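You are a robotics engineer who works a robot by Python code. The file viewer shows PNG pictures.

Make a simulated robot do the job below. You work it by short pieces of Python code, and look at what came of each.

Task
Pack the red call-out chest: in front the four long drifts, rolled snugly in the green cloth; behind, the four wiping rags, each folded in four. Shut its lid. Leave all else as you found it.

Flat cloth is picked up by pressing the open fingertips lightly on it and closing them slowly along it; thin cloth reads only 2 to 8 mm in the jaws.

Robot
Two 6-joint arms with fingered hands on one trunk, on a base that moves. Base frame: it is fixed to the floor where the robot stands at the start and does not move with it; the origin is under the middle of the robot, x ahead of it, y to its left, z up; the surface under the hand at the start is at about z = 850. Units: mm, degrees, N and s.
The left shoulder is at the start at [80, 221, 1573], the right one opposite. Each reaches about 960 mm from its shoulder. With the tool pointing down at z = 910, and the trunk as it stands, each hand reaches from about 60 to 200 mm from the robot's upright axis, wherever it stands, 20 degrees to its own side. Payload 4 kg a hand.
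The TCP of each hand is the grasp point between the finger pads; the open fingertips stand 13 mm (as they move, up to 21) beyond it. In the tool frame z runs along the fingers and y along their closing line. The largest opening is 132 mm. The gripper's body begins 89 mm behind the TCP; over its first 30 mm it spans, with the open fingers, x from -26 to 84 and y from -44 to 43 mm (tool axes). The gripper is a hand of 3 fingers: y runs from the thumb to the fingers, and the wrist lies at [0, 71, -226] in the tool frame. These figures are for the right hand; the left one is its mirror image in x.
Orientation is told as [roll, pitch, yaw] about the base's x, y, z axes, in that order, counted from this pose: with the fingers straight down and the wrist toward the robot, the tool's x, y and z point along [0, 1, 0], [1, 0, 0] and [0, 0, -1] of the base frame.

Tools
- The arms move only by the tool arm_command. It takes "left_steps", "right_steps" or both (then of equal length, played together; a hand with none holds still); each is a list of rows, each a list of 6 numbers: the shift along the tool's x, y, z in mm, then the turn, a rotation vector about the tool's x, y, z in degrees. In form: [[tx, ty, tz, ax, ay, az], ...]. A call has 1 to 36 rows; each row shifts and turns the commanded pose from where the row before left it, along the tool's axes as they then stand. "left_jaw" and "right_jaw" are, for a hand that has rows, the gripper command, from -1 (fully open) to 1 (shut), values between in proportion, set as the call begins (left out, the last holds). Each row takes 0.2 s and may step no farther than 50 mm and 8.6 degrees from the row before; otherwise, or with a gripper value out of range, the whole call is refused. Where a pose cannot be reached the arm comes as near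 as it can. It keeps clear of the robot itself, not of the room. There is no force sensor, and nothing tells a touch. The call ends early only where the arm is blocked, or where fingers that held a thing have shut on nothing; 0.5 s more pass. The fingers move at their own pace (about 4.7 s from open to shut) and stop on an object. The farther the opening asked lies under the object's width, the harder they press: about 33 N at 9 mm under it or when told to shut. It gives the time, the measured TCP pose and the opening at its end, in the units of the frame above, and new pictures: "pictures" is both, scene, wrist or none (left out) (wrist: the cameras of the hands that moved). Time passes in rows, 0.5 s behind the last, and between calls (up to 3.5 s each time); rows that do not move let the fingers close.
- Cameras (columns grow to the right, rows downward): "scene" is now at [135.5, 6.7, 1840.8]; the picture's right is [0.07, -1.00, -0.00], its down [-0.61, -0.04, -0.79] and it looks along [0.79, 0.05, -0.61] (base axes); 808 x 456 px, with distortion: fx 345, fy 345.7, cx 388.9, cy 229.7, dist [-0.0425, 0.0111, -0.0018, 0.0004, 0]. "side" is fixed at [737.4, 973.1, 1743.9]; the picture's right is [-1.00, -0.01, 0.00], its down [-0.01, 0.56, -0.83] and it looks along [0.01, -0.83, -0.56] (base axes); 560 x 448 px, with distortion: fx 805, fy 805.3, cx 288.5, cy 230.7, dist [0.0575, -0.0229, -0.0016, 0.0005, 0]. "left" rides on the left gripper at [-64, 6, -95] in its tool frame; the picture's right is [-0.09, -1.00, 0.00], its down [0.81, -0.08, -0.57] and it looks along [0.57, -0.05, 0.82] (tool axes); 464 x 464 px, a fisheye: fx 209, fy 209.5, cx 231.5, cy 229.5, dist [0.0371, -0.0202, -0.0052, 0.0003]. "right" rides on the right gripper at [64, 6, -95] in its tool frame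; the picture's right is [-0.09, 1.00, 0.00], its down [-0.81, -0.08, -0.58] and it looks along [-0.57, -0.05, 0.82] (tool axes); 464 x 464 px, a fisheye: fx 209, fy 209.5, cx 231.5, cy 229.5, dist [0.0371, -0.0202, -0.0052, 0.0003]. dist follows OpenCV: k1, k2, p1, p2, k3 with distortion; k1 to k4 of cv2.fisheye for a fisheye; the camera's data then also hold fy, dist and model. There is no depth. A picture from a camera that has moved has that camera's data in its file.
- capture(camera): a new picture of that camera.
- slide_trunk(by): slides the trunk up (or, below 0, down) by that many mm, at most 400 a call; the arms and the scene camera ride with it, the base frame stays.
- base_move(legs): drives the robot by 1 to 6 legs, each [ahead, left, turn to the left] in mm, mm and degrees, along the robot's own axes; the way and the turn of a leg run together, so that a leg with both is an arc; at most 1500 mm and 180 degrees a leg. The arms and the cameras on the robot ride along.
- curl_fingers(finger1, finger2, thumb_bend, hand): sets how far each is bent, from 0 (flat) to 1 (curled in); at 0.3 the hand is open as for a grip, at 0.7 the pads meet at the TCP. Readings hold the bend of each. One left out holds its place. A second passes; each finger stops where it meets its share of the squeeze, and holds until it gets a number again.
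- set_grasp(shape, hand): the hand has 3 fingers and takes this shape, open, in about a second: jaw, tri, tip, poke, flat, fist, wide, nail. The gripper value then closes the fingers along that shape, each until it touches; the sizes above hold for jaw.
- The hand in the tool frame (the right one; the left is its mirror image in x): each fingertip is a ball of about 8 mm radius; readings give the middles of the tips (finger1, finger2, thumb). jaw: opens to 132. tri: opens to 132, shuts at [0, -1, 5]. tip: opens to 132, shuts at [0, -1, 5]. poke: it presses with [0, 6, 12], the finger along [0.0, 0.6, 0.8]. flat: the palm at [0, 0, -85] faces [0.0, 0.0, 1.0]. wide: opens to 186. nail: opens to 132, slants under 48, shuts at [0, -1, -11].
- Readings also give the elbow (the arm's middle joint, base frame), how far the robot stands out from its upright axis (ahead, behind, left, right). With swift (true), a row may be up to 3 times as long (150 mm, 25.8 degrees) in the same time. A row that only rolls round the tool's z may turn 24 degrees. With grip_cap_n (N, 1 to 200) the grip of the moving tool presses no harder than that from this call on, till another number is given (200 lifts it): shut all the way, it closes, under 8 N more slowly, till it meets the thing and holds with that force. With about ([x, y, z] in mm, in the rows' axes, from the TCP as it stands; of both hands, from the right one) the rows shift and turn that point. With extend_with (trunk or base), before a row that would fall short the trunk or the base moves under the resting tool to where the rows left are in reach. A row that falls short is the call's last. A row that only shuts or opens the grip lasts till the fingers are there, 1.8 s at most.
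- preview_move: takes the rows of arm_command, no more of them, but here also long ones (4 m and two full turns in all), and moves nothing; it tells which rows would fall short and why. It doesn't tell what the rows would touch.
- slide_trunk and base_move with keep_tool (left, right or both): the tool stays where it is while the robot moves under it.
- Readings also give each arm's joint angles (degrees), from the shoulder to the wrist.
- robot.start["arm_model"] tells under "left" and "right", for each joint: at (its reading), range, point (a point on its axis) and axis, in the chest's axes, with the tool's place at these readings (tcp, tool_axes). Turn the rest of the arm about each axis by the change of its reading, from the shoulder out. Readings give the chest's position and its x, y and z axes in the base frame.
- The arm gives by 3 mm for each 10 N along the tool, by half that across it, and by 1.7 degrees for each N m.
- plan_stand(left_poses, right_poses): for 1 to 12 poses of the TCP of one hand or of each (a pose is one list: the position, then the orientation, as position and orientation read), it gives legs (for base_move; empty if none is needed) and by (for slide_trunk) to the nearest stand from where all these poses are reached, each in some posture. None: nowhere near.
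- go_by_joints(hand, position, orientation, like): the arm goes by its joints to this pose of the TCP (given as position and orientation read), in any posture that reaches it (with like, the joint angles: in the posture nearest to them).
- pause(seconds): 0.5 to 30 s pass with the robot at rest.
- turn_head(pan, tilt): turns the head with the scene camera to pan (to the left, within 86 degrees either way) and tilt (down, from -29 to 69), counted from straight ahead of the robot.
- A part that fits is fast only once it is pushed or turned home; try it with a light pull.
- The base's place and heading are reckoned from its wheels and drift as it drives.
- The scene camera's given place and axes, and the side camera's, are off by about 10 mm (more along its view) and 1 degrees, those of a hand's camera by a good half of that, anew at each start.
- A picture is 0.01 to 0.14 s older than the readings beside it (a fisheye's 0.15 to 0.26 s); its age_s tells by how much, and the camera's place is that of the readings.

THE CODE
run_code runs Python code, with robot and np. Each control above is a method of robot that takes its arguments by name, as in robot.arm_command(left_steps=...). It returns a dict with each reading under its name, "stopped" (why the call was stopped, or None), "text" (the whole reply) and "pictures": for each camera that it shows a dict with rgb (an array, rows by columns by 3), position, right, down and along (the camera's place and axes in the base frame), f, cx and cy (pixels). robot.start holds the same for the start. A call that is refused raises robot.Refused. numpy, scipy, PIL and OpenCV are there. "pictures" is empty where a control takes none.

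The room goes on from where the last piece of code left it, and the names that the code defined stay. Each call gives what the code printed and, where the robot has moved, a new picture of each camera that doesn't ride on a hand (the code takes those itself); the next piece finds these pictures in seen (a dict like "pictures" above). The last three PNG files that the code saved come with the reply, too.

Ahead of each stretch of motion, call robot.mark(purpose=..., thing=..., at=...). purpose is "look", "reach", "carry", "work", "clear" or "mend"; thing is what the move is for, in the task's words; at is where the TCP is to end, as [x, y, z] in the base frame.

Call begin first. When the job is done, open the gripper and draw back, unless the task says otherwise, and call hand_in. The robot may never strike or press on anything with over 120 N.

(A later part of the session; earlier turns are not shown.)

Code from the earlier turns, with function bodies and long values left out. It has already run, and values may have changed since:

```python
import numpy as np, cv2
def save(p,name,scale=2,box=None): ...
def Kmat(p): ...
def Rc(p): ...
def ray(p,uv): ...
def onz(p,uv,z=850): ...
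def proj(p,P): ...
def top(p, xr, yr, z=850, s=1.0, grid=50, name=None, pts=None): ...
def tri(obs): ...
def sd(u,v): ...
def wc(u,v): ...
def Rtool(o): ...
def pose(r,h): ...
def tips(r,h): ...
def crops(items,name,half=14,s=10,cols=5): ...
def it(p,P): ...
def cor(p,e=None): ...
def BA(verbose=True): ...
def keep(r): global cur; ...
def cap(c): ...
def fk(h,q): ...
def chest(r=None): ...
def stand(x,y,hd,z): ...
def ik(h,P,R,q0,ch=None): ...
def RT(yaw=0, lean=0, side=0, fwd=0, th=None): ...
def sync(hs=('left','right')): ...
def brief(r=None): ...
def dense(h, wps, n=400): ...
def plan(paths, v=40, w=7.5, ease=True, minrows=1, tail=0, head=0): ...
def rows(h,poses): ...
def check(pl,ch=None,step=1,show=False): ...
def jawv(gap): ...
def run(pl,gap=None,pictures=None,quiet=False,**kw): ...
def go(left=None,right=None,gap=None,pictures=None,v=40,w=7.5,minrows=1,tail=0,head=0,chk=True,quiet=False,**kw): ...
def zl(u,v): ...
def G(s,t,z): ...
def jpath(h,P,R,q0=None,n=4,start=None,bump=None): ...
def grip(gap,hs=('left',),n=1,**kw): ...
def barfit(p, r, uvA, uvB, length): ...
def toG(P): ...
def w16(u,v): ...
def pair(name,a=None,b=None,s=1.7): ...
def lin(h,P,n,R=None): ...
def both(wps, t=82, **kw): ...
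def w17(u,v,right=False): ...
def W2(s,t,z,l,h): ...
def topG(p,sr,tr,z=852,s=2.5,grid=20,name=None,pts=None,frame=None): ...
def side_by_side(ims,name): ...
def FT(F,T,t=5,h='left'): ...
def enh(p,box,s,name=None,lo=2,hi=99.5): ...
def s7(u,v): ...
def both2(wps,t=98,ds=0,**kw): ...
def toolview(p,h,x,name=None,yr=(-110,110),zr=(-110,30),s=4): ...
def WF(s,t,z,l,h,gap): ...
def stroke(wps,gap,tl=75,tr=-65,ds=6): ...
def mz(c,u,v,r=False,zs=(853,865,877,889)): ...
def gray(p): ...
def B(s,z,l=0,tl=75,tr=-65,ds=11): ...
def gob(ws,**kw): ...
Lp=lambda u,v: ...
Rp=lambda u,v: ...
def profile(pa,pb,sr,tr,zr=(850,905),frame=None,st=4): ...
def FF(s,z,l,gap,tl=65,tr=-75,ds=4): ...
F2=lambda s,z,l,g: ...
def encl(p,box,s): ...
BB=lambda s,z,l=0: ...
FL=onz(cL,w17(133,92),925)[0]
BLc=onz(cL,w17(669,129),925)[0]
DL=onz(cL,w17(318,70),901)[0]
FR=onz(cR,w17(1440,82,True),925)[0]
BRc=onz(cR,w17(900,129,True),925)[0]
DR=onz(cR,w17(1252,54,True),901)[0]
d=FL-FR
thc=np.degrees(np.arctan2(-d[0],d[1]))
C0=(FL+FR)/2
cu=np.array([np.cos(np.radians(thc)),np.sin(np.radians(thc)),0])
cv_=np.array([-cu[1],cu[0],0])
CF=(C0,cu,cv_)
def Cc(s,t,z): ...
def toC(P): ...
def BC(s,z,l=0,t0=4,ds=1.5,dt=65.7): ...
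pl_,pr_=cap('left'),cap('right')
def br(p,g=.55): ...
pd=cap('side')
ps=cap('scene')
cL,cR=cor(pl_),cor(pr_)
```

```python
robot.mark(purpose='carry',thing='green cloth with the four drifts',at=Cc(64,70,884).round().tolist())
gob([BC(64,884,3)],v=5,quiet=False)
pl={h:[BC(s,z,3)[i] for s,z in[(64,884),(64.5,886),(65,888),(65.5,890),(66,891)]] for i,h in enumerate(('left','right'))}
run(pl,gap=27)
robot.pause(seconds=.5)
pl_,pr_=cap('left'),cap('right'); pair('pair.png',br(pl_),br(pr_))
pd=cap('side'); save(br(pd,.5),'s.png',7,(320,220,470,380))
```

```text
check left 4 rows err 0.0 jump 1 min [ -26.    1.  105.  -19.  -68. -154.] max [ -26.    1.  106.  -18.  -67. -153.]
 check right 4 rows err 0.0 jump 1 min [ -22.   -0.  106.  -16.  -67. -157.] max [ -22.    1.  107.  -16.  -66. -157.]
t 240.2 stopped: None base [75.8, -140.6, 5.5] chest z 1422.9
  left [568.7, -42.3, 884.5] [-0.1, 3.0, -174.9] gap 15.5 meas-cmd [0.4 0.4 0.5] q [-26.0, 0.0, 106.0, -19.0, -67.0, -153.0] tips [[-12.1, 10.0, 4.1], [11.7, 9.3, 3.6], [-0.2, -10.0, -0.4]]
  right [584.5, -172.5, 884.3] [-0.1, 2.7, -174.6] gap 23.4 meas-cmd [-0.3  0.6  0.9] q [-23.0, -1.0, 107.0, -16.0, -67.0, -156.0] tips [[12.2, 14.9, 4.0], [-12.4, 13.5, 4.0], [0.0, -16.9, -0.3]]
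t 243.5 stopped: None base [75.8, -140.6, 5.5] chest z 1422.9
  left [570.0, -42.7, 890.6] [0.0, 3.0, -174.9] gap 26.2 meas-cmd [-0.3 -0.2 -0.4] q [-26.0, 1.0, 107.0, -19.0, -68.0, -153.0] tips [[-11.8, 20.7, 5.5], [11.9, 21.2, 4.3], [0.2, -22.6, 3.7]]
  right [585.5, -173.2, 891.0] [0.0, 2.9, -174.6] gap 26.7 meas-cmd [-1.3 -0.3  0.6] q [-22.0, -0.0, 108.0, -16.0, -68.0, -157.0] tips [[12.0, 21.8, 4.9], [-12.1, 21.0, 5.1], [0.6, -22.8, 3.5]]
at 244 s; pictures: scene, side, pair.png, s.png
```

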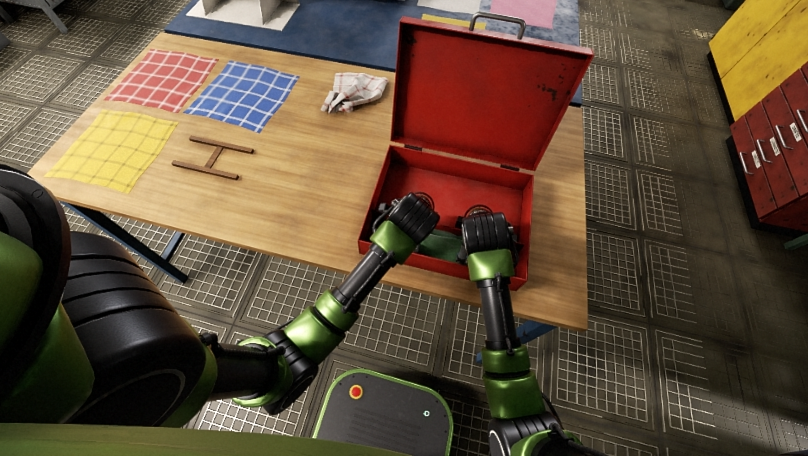

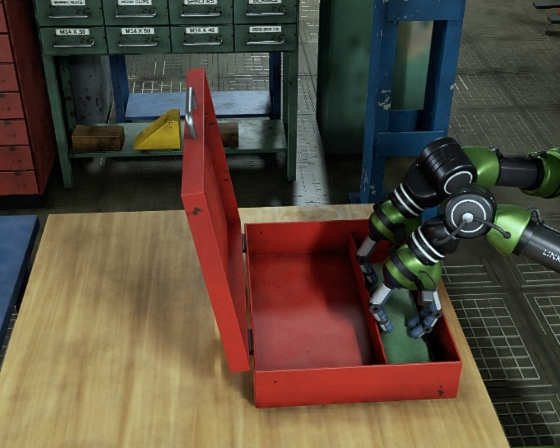

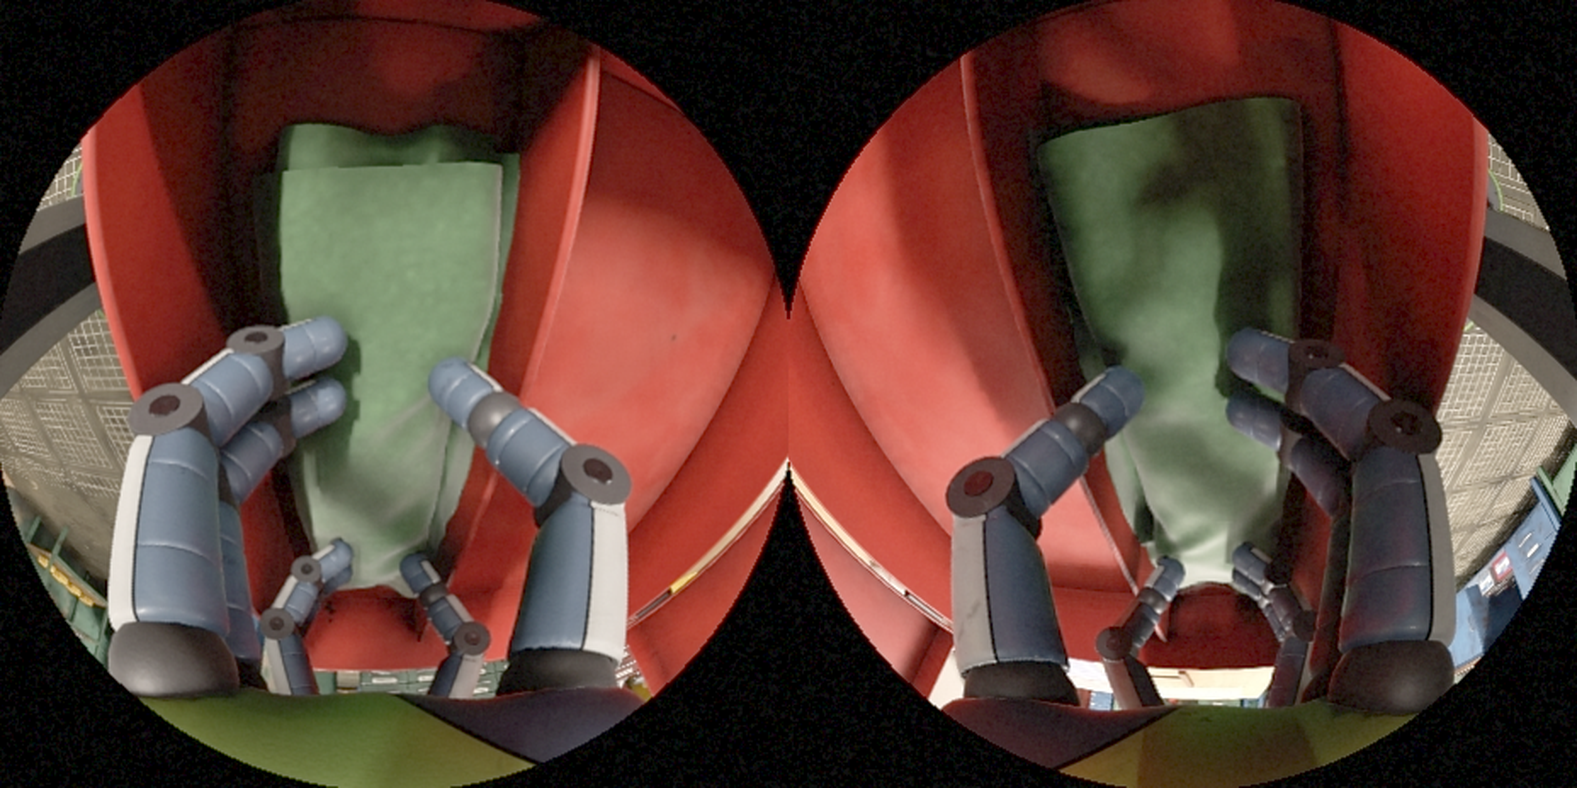

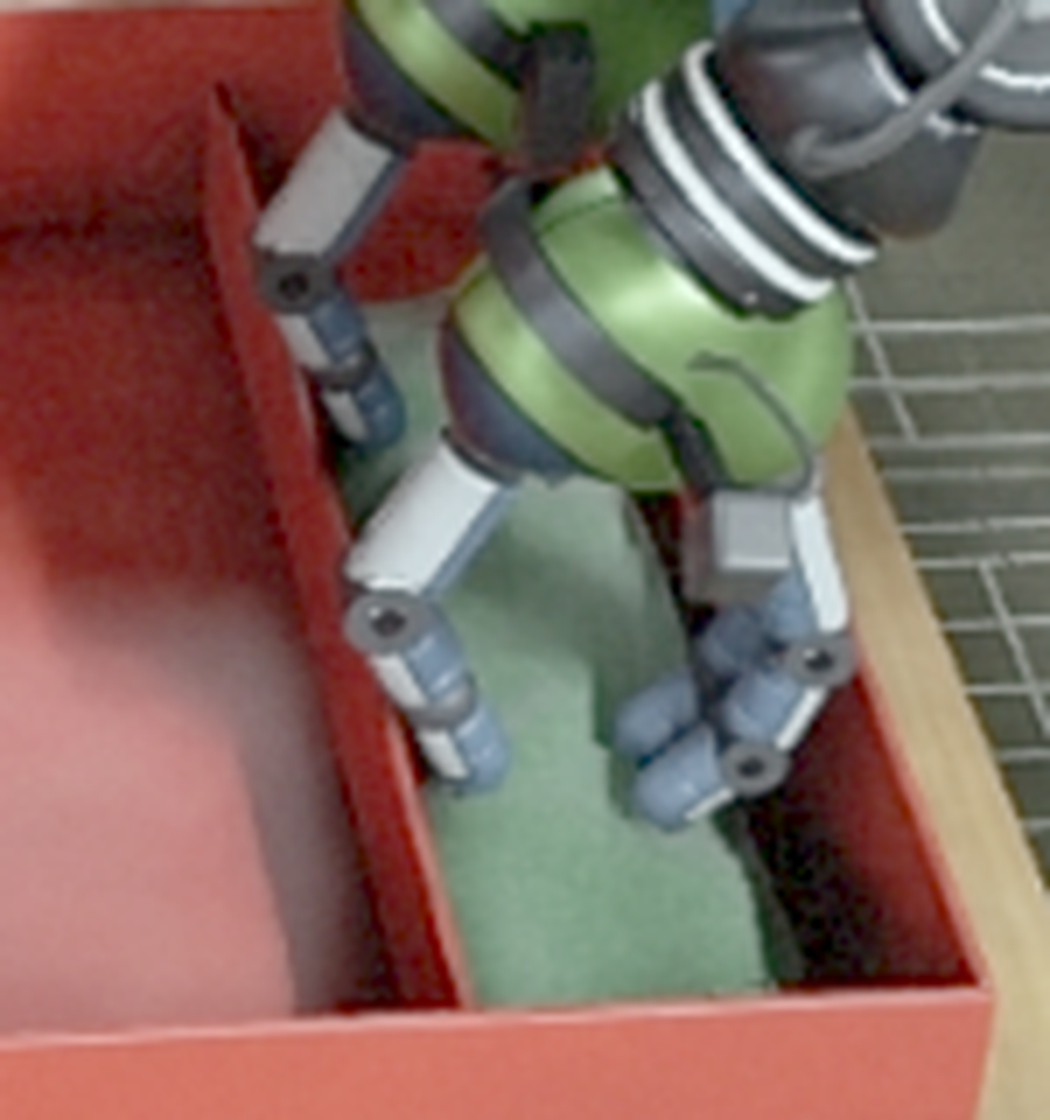

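```python
cL,cR=cor(pl_),cor(pr_)
def mc(c,u,v,r=False,zs=(855,865,875)): return [toC(onz(c,w17(u,v,r),z))[0].round(0)[:2].tolist() for z in zs]
for n,a in [('rear dark',(255,178)),('rear',(282,172)),('front',(500,166)),('tail',(519,154)),('inner rear',(285,128)),('inner front',(490,135)),('rear mid',(298,480)),('front mid',(447,440)),('tail mid',(470,470))]: print(n,mc(cL,*a))
for n,a in [('front',(1040,146)),('rear',(1300,100)),('rear mid',(1298,300)),('front mid',(1085,320)),('front mid',(1140,490)),('tail mid',(1120,490))]: print(n,mc(cR,*a,True))
profile(pl_,pr_,(10,110),(-30,40),frame=CF,st=4)
save(br(pl_,.45),'L.png',4.5,(125,55,330,370)); save(br(pr_,.45),'R.png',4.5,(125,40,330,370))
```

```text
rear dark [[16.0, 131.0], [20.0, 131.0], [23.0, 131.0]]
rear [[26.0, 132.0], [29.0, 132.0], [31.0, 132.0]]
front [[102.0, 139.0], [98.0, 139.0], [95.0, 138.0]]
tail [[108.0, 145.0], [104.0, 144.0], [100.0, 143.0]]
inner rear [[27.0, 148.0], [30.0, 147.0], [32.0, 146.0]]
inner front [[97.0, 150.0], [94.0, 149.0], [91.0, 147.0]]
rear mid [[21.0, -21.0], [24.0, -9.0], [27.0, 3.0]]
front mid [[100.0, 12.0], [97.0, 22.0], [93.0, 31.0]]
tail mid [[117.0, -11.0], [113.0, 0.0], [108.0, 11.0]]
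front [[110.0, -145.0], [106.0, -144.0], [101.0, -142.0]]
rear [[19.0, -150.0], [22.0, -148.0], [24.0, -147.0]]
rear mid [[21.0, -75.0], [24.0, -79.0], [26.0, -83.0]]
front mid [[107.0, -74.0], [103.0, -78.0], [99.0, -82.0]]
front mid [[103.0, 32.0], [99.0, 20.0], [96.0, 8.0]]
tail mid [[115.0, 32.0], [111.0, 20.0], [106.0, 8.0]]
13 903 0.74 | 17 892 0.65 | 21 850 0.75 | 25 902 0.86 | 29 900 0.94 | 33 904 0.78 | 37 877 0.64 | 41 879 0.79 | 45 880 0.77 | 49 875 0.70 | 53 881 0.77 | 57 880 0.91 | 61 879 0.92 | 65 876 0.88 | 69 869 0.75 | 73 868 0.82 | 77 866 0.71 | 81 880 0.63 | 85 877 0.66 | 89 900 0.32 | 93 875 0.69 | 97 904 0.97 | 101 897 0.97 | 105 889 0.96
at 244 s; pictures: L.png, R.png
```

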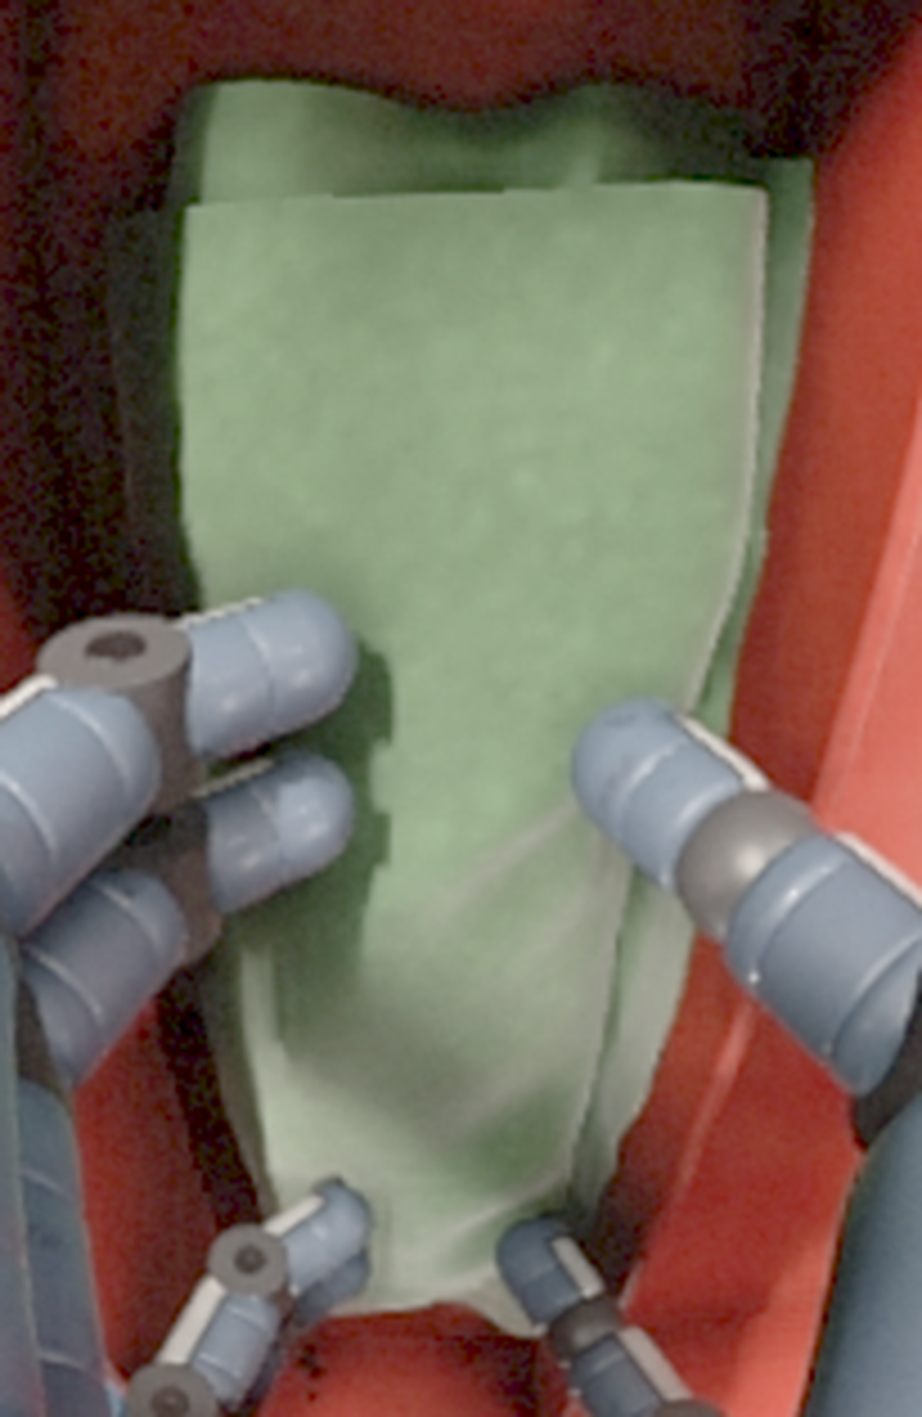

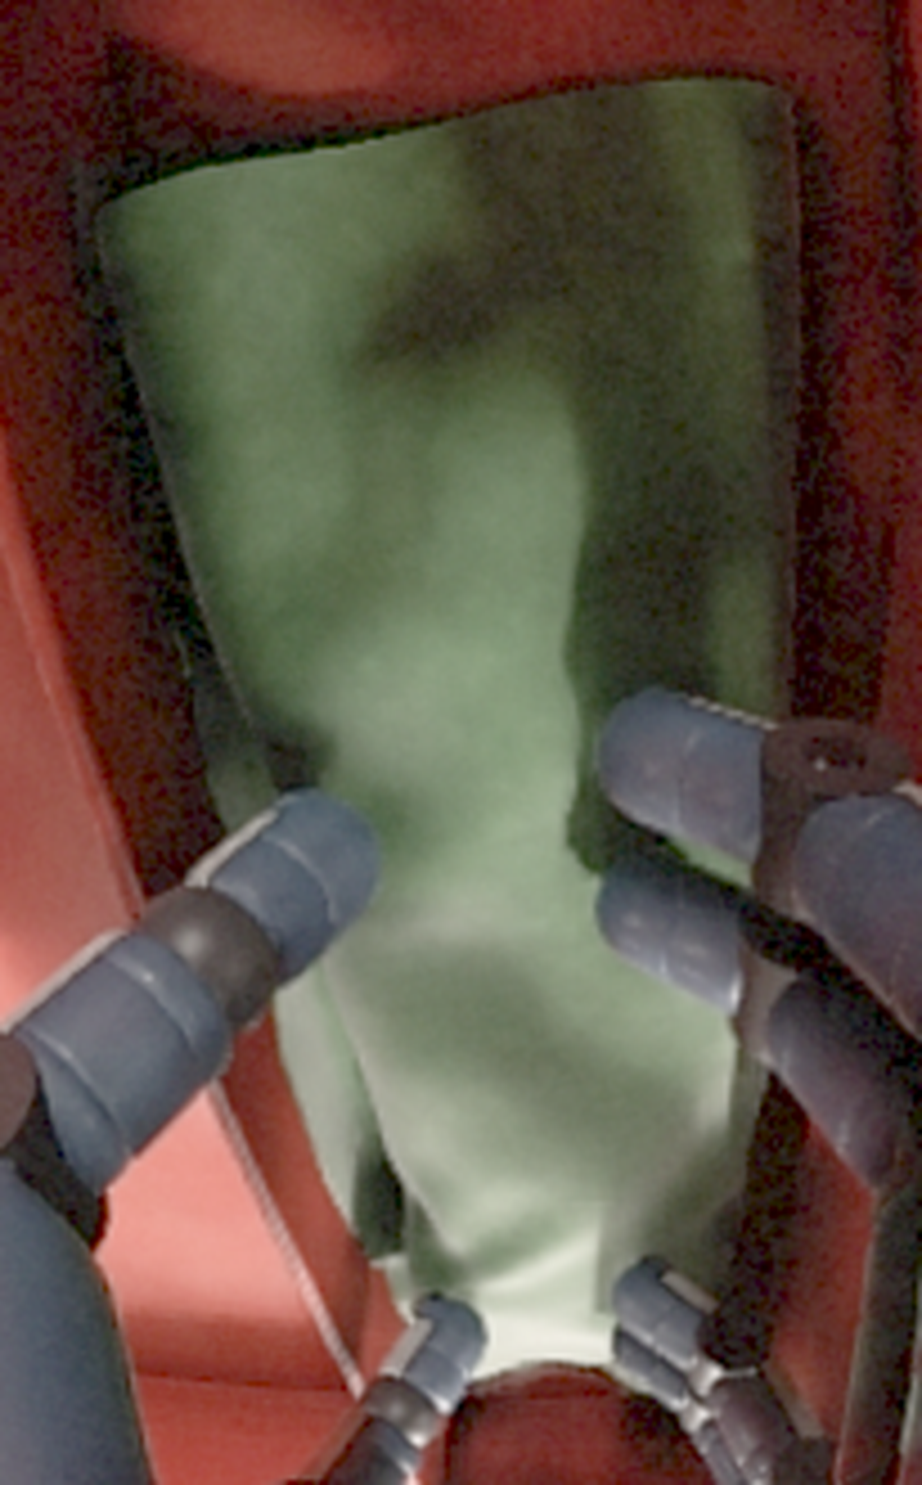

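```python
robot.mark(purpose='reach',thing='green cloth with the four drifts',at=Cc(88,70,921).round().tolist())
BD=lambda s,z,l=0:BC(s,z,l,0,0,68)
BD=lambda s,z,l=0:((Cc(s,68,z),RT(-180,l,th=6.5)),(Cc(s,-68,z-.6),RT(180,l-.2,th=6.7)))
gob([BC(68,910,2),BD(78,921),BD(88,921)],gap=132,v=8,minrows=8,tail=10)
pl_,pr_=cap('left'),cap('right'); pair('pair.png',br(pl_),br(pr_))
a=toolview(br(pr_),'left',0,s=3.6,yr=(-100,100),zr=(-90,60)); b=toolview(br(pl_),'right',0,s=3.6,yr=(-100,100),zr=(-90,60))
side_by_side([a,b],'tv.png')
pd=cap('side'); save(br(pd,.5),'s.png',6,(300,210,470,380))
```

```text
check left 18 rows err 0.0 jump 2 min [ -26.    1.  104.  -18.  -76. -156.] max [ -24.    7.  107.  -17.  -69. -154.]
 check right 18 rows err 0.0 jump 2 min [ -22.    1.  106.  -16.  -74. -163.] max [ -19.    6.  108.  -12.  -68. -157.]
t 248.1 stopped: None base [75.8, -140.6, 5.5] chest z 1422.8
  left [592.1, -43.4, 919.0] [0.4, 3.0, -173.9] gap 58.0 meas-cmd [-0.3 -1.7 -2. ] q [-25.0, 5.0, 107.0, -18.0, -72.0, -154.0] tips [[-12.5, 65.6, 9.5], [11.8, 64.9, 8.8], [0.7, -19.2, 10.1]]
  right [607.1, -174.2, 918.5] [0.1, 2.2, -173.5] gap 58.0 meas-cmd [-0.8  2.6 -1.9] q [-21.0, 4.0, 108.0, -14.0, -72.0, -161.0] tips [[12.4, 63.0, 10.8], [-11.6, 63.9, 9.4], [-0.6, -19.8, 12.8]]
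at 251 s; pictures: scene, side, pair.png, tv.png, s.png
```

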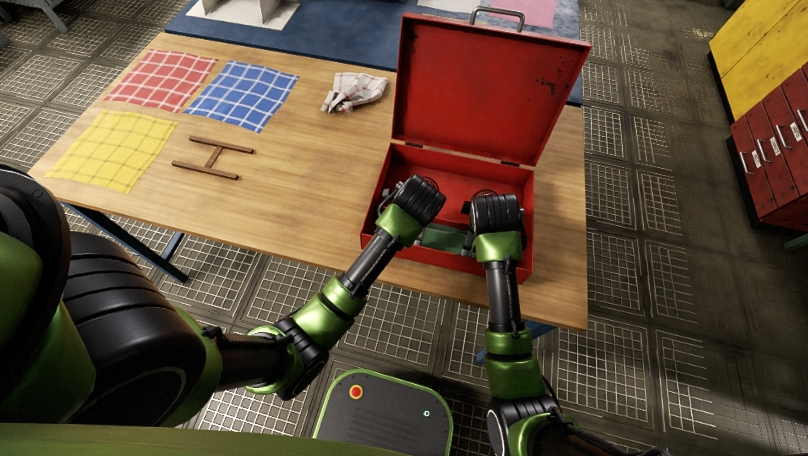

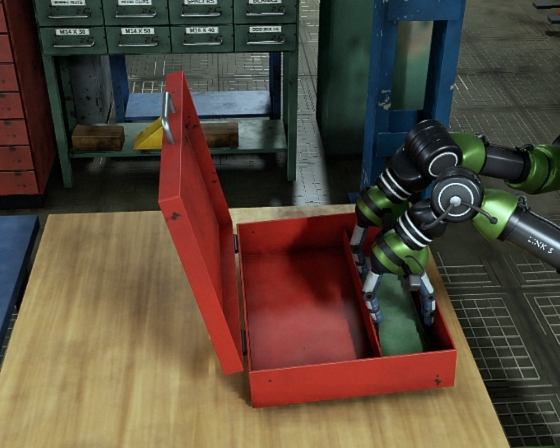

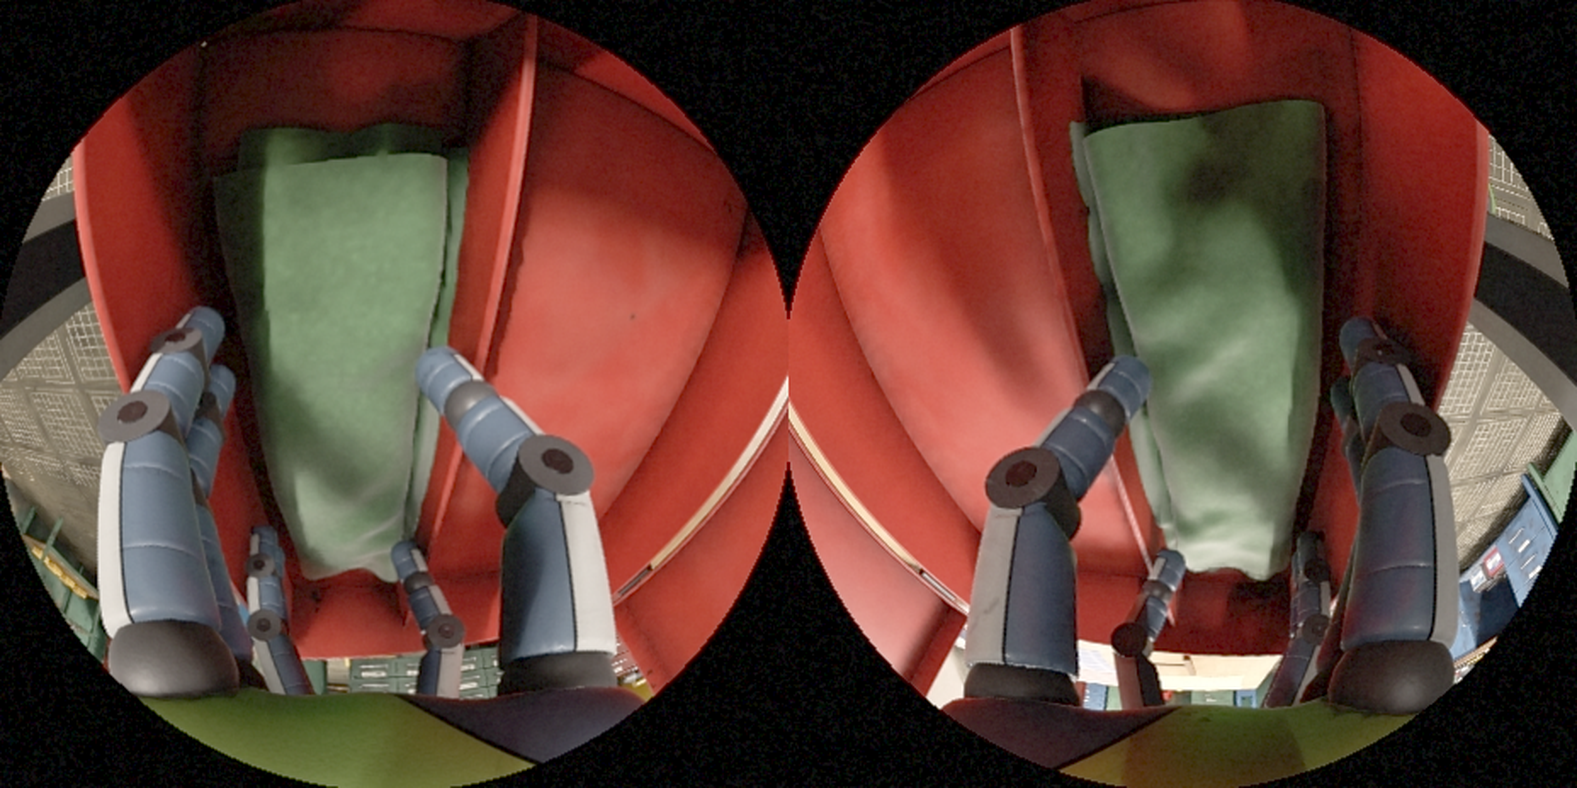

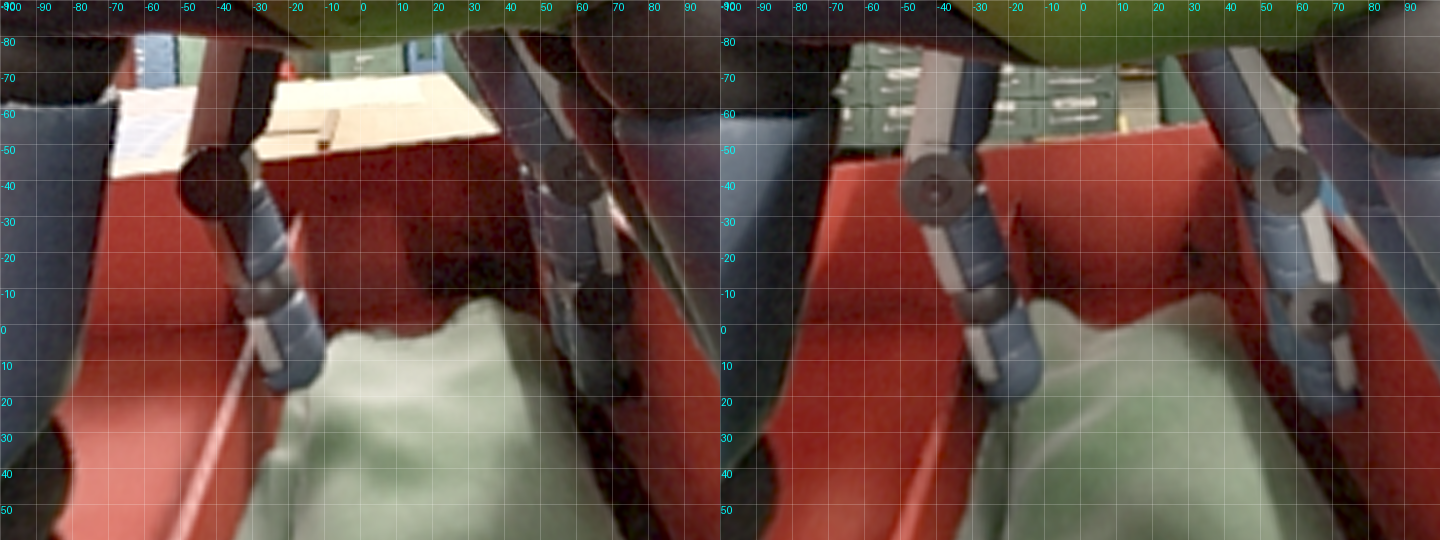

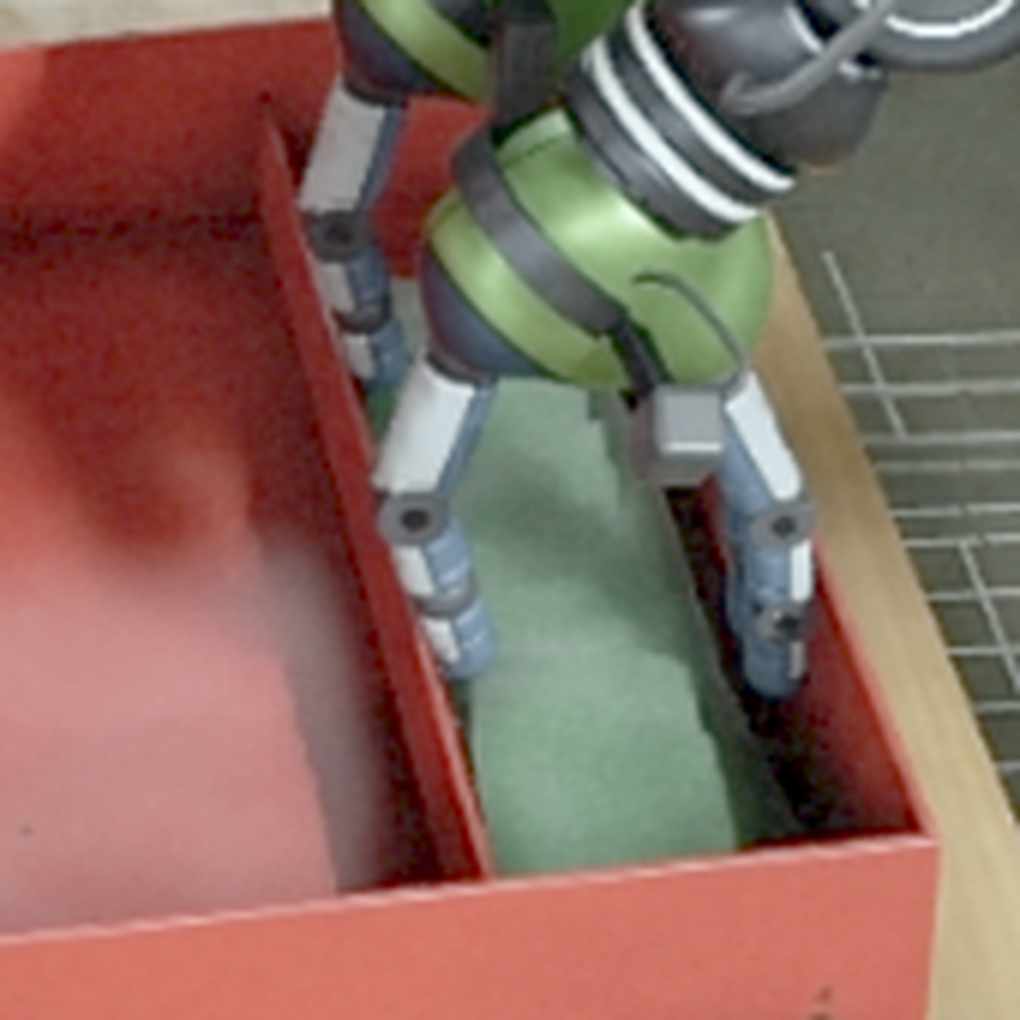

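```python
robot.mark(purpose='mend',thing='red call-out chest',at=Cc(82,68,900).round().tolist())
gob([BD(82,901)],v=5)
pd=cap('side'); save(br(pd,.6),'s0.png',4,(150,50,480,420))
```

```text
check left 6 rows err 0.0 jump 3 min [ -25.    6.  103.  -17.  -75. -155.] max [ -24.    7.  104.  -17.  -72. -154.]
 check right 6 rows err 0.0 jump 2 min [ -20.    4.  105.  -12.  -74. -163.] max [ -20.    5.  106.  -12.  -71. -162.]
t 253.6 stopped: None base [75.8, -140.6, 5.5] chest z 1423.0
  left [587.2, -44.3, 904.3] [0.3, 4.6, -174.1] gap 56.6 meas-cmd [ 0.8 -1.9  3.3] q [-26.0, 3.0, 106.0, -19.0, -68.0, -153.0] tips [[-11.7, 60.7, 8.9], [12.3, 61.9, 10.3], [0.2, -21.3, 10.6]]
  right [601.3, -175.4, 903.2] [-0.4, 4.1, -173.6] gap 58.0 meas-cmd [-0.6  2.1  2.8] q [-21.0, 1.0, 108.0, -14.0, -67.0, -160.0] tips [[11.5, 60.4, 12.3], [-12.3, 59.6, 10.4], [0.3, -23.2, 11.7]]
at 254 s; pictures: scene, side, s0.png
```

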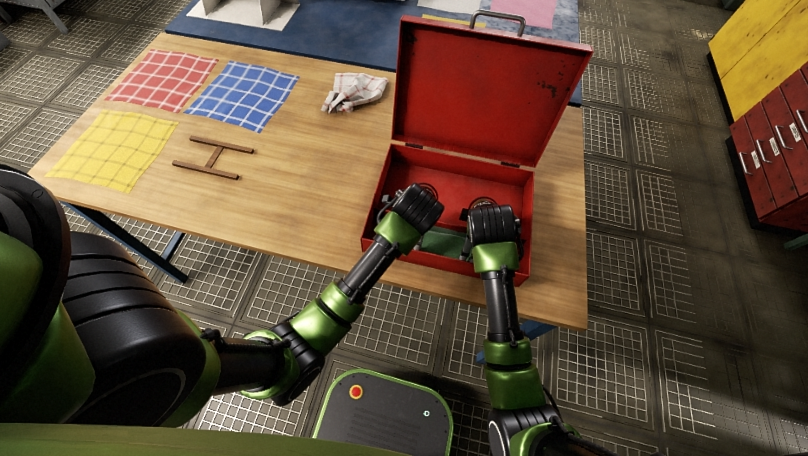

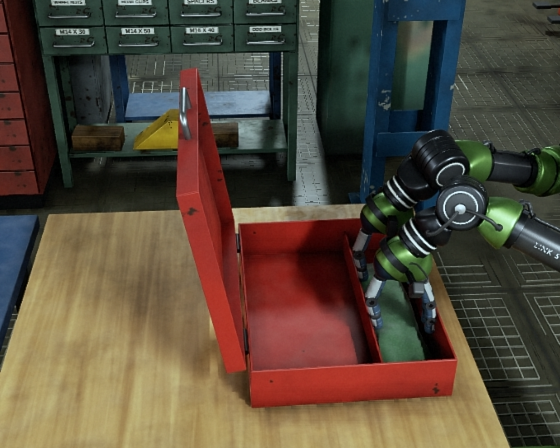

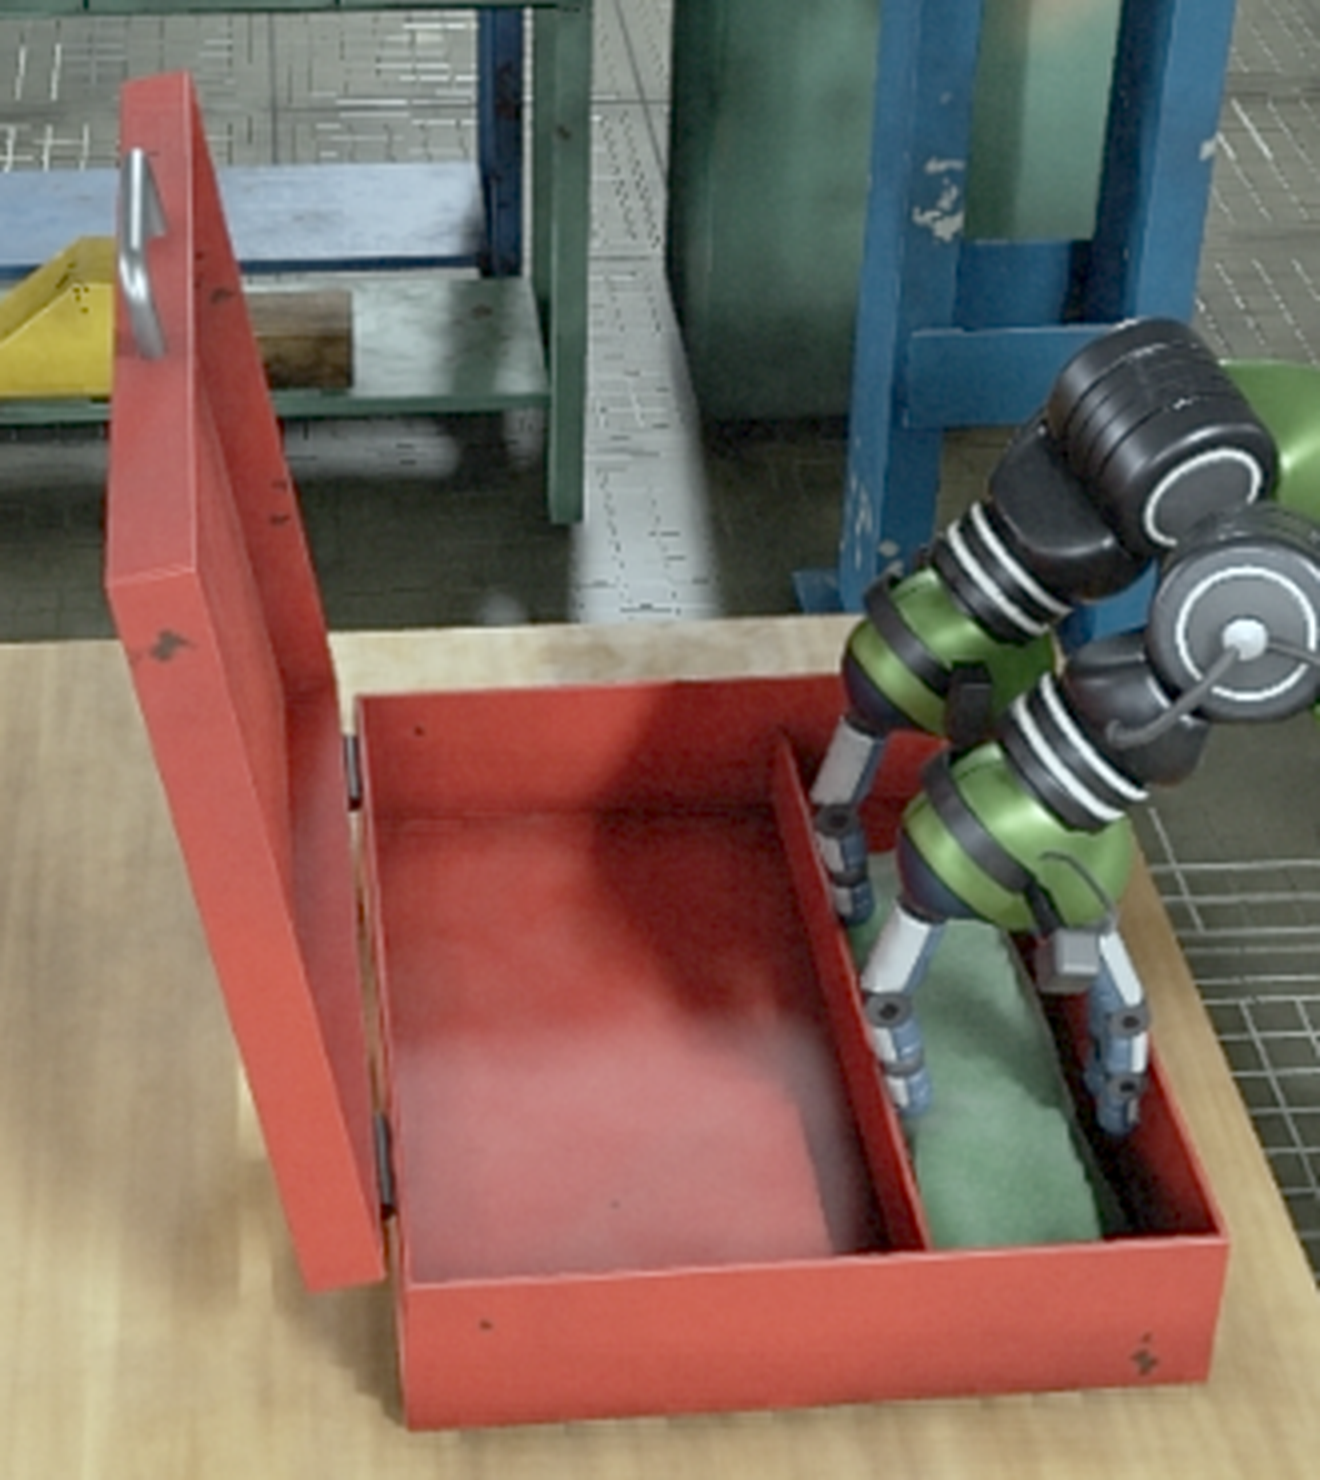

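```python
for k in range(3):
    grip(26,('left','right'),n=3,quiet=True)
    print(cur['time'],cur['left_finger_gap'],cur['right_finger_gap'],cur['left_orientation'])
    if max(cur['left_finger_gap'],cur['right_finger_gap'])<32: break
brief()
assert max(cur['left_finger_gap'],cur['right_finger_gap'])<32
robot.mark(purpose='reach',thing='green cloth with the four drifts',at=Cc(96,68,944).round().tolist())
gob([BD(82,925),BD(92,944)],v=14,quiet=True)
gob([BD(96,944)],gap=132,minrows=10,tail=8)
pl_,pr_=cap('left'),cap('right'); pair('pair.png',br(pl_),br(pr_))
a=toolview(br(pr_),'left',0,s=3.6,yr=(-100,100),zr=(-90,60)); b=toolview(br(pl_),'right',0,s=3.6,yr=(-100,100),zr=(-90,60))
side_by_side([a,b],'tv.png')
```

```text
259.1 24.4 26.2 [0.2, 0.1, -173.6]
t 259.1 stopped: None base [75.8, -140.6, 5.5] chest z 1422.9
  left [585.7, -42.0, 901.0] [0.2, 0.1, -173.6] gap 24.4 meas-cmd [-0.7  0.4  0. ] q [-25.0, 5.0, 104.0, -17.0, -72.0, -154.0] tips [[-11.5, 20.9, 5.3], [11.9, 21.8, 5.7], [0.1, -20.8, 3.4]]
  right [600.2, -177.4, 900.8] [0.0, 0.0, -173.4] gap 26.2 meas-cmd [-1.7  0.1  0.4] q [-20.0, 3.0, 106.0, -13.0, -71.0, -161.0] tips [[12.5, 20.5, 4.9], [-12.2, 21.4, 4.8], [0.5, -22.3, 3.5]]
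 check left 5 rows err 0.0 jump 2 min [ -24.    6.  104.  -17.  -78. -157.] max [ -24.    9.  107.  -16.  -73. -155.]
 check right 5 rows err 0.0 jump 2 min [ -20.    4.  105.  -12.  -77. -164.] max [ -19.    7.  108.  -12.  -72. -162.]
 check left 18 rows err 0.0 jump 1 min [ -24.    9.  106.  -16.  -78. -157.] max [ -24.    9.  106.  -16.  -78. -157.]
 check right 18 rows err 0.0 jump 1 min [ -19.    7.  107.  -12.  -77. -164.] max [ -19.    8.  108.  -11.  -77. -164.]
t 265.2 stopped: None base [75.8, -140.6, 5.5] chest z 1422.9
  left [599.5, -40.8, 944.2] [0.2, 0.1, -173.6] gap 131.7 meas-cmd [-0.8 -0.   0.2] q [-24.0, 8.0, 107.0, -16.0, -78.0, -157.0] tips [[-11.6, 74.5, 4.5], [11.6, 73.2, 5.4], [0.7, -74.8, 4.4]]
  right [613.6, -176.2, 943.4] [0.0, 0.0, -173.4] gap 131.5 meas-cmd [-2.2 -0.3  0. ] q [-20.0, 7.0, 109.0, -12.0, -77.0, -163.0] tips [[12.6, 73.0, 5.9], [-12.1, 72.8, 4.8], [-0.1, -75.6, 3.6]]
at 265 s; pictures: scene, side, pair.png, tv.png
```

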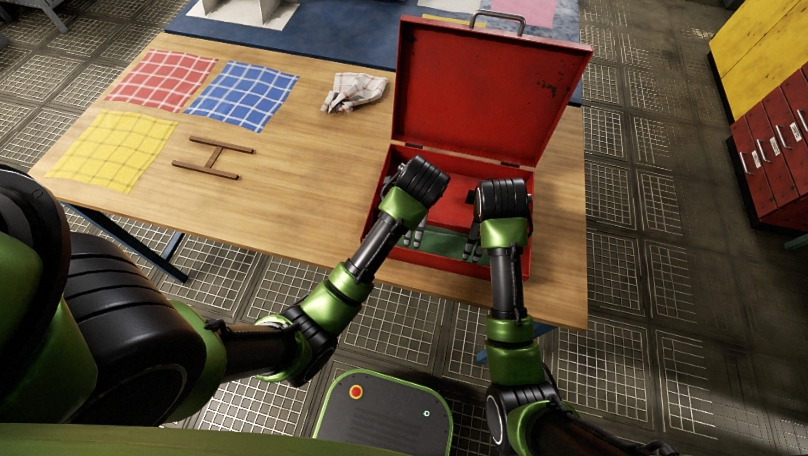

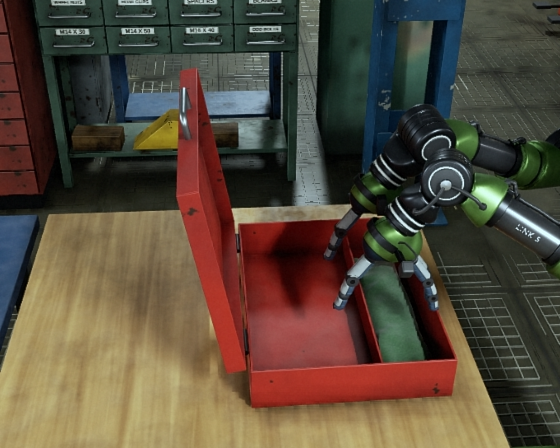

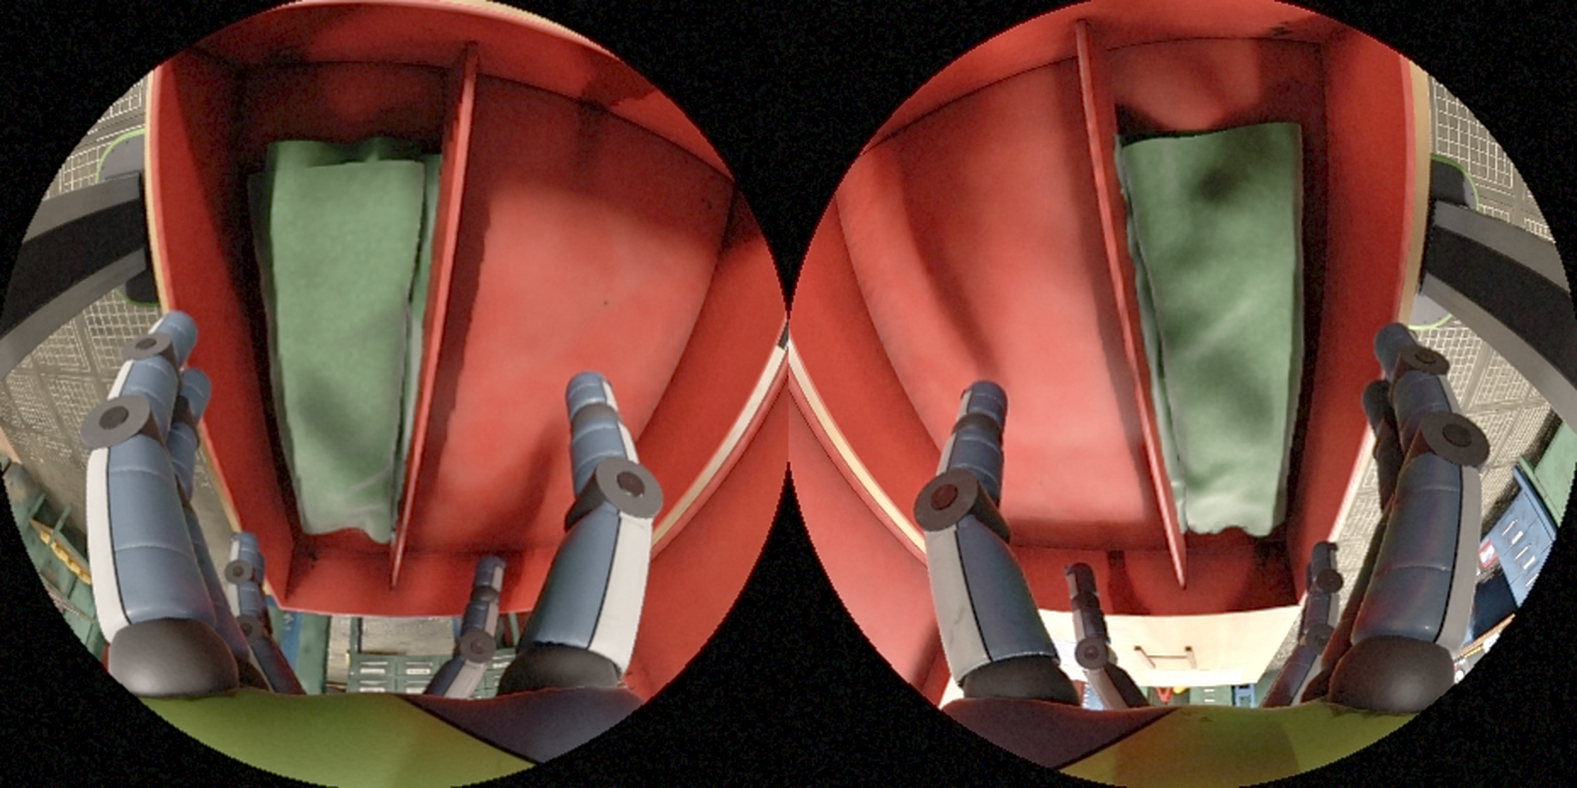

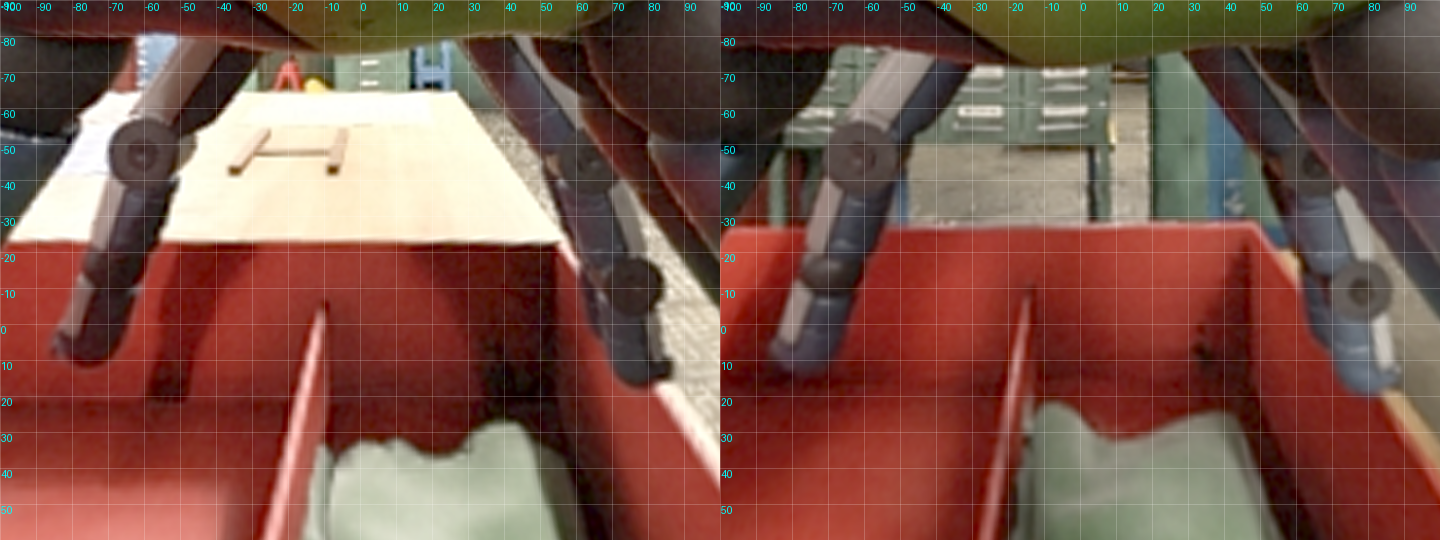

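```python
cL,cR=cor(pl_),cor(pr_)
for n,a,z in [('front rim',(154,100),925),('front rim',(153,200),925),('front rim',(166,300),925),('front rim',(228,510),925),('divider',(472,45),901),('divider',(443,300),901),('divider',(393,588),901)]: print(n,toC(onz(cL,w17(*a),z))[0].round(1))
for n,a,z in [('front rim',(1405,100),925),('front rim',(1410,200),925),('front rim',(1399,300),925),('front rim',(1340,510),925),('divider',(1081,22),901),('divider',(1123,330),901),('divider',(1183,588),901)]: print(n,toC(onz(cR,w17(*a,True),z))[0].round(1))
print('div ends',toC(tri([(cL,w17(472,45)),(cR,w17(1183,588,True))])[0]).round(1),toC(tri([(cL,w17(393,588)),(cR,w17(1081,22,True))])[0]).round(1))
for n,a in [('rear dark',(250,175)),('rear',(272,168)),('rear dark mid',(268,370)),('rear mid',(278,370)),('front',(424,163)),('front mid',(404,380))]: print(n,mc(cL,*a))
for n,a in [('rear',(1301,125)),('rear mid',(1303,350)),('front',(1124,147)),('front mid',(1160,350))]: print(n,mc(cR,*a,True))
profile(pl_,pr_,(20,118),(-60,60),frame=CF,st=4)
for h in('left','right'): print(toC(tips(cur,h)).round(1))
```

```text
front rim [  9.2 161.5 925. ]
front rim [  8.5 124.6 925. ]
front rim [  8.4  86.3 925. ]
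front rim [  8.  -42.7 925. ]
divider [113.6 184.9 901. ]
divider [115.5  82.2 901. ]
divider [ 118.5 -187.1  901. ]
front rim [  14.5 -160.4  925. ]
front rim [  12.4 -125.1  925. ]
front rim [ 11.9 -88.  925. ]
front rim [ 12.5  36.4 925. ]
divider [ 118.3 -199.1  901. ]
divider [118.9 -71.  901. ]
divider [115.3 178.2 901. ]
div ends [115.2 186.3 897.3] [ 119.8 -202.3  894.5]
rear dark [[19.0, 128.0], [23.0, 128.0], [27.0, 128.0]]
rear [[31.0, 131.0], [34.0, 131.0], [37.0, 131.0]]
rear dark mid [[22.0, 11.0], [26.0, 18.0], [29.0, 25.0]]
rear mid [[29.0, 12.0], [32.0, 18.0], [35.0, 25.0]]
front [[105.0, 136.0], [104.0, 136.0], [103.0, 136.0]]
front mid [[108.0, 11.0], [107.0, 18.0], [106.0, 24.0]]
rear [[29.0, -155.0], [33.0, -154.0], [36.0, -152.0]]
rear mid [[25.0, -29.0], [28.0, -35.0], [32.0, -40.0]]
front [[115.0, -148.0], [113.0, -147.0], [112.0, -146.0]]
front mid [[110.0, -35.0], [109.0, -41.0], [108.0, -46.0]]
23 864 0.99 | 27 877 1.00 | 31 886 1.00 | 35 896 0.99 | 39 904 0.98 | 43 876 0.95 | 47 887 0.89 | 51 875 0.86 | 55 875 0.89 | 59 875 0.87 | 63 875 0.88 | 67 875 0.89 | 71 875 0.84 | 75 876 0.68 | 79 875 0.60 | 83 886 0.53 | 87 887 0.55 | 91 874 0.47 | 95 869 0.40 | 99 884 0.80 | 103 883 0.67 | 107 875 0.79 | 111 904 0.81
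[[ 20.7  79.8 939.5]
 [ 22.   56.6 938.7]
 [170.   67.1 939.9]]
[[ 20.8 -80.7 937.5]
 [ 21.  -56.  938.6]
 [169.4 -67.9 939.8]]
at 265 s; pictures: none, as the robot has not moved
```

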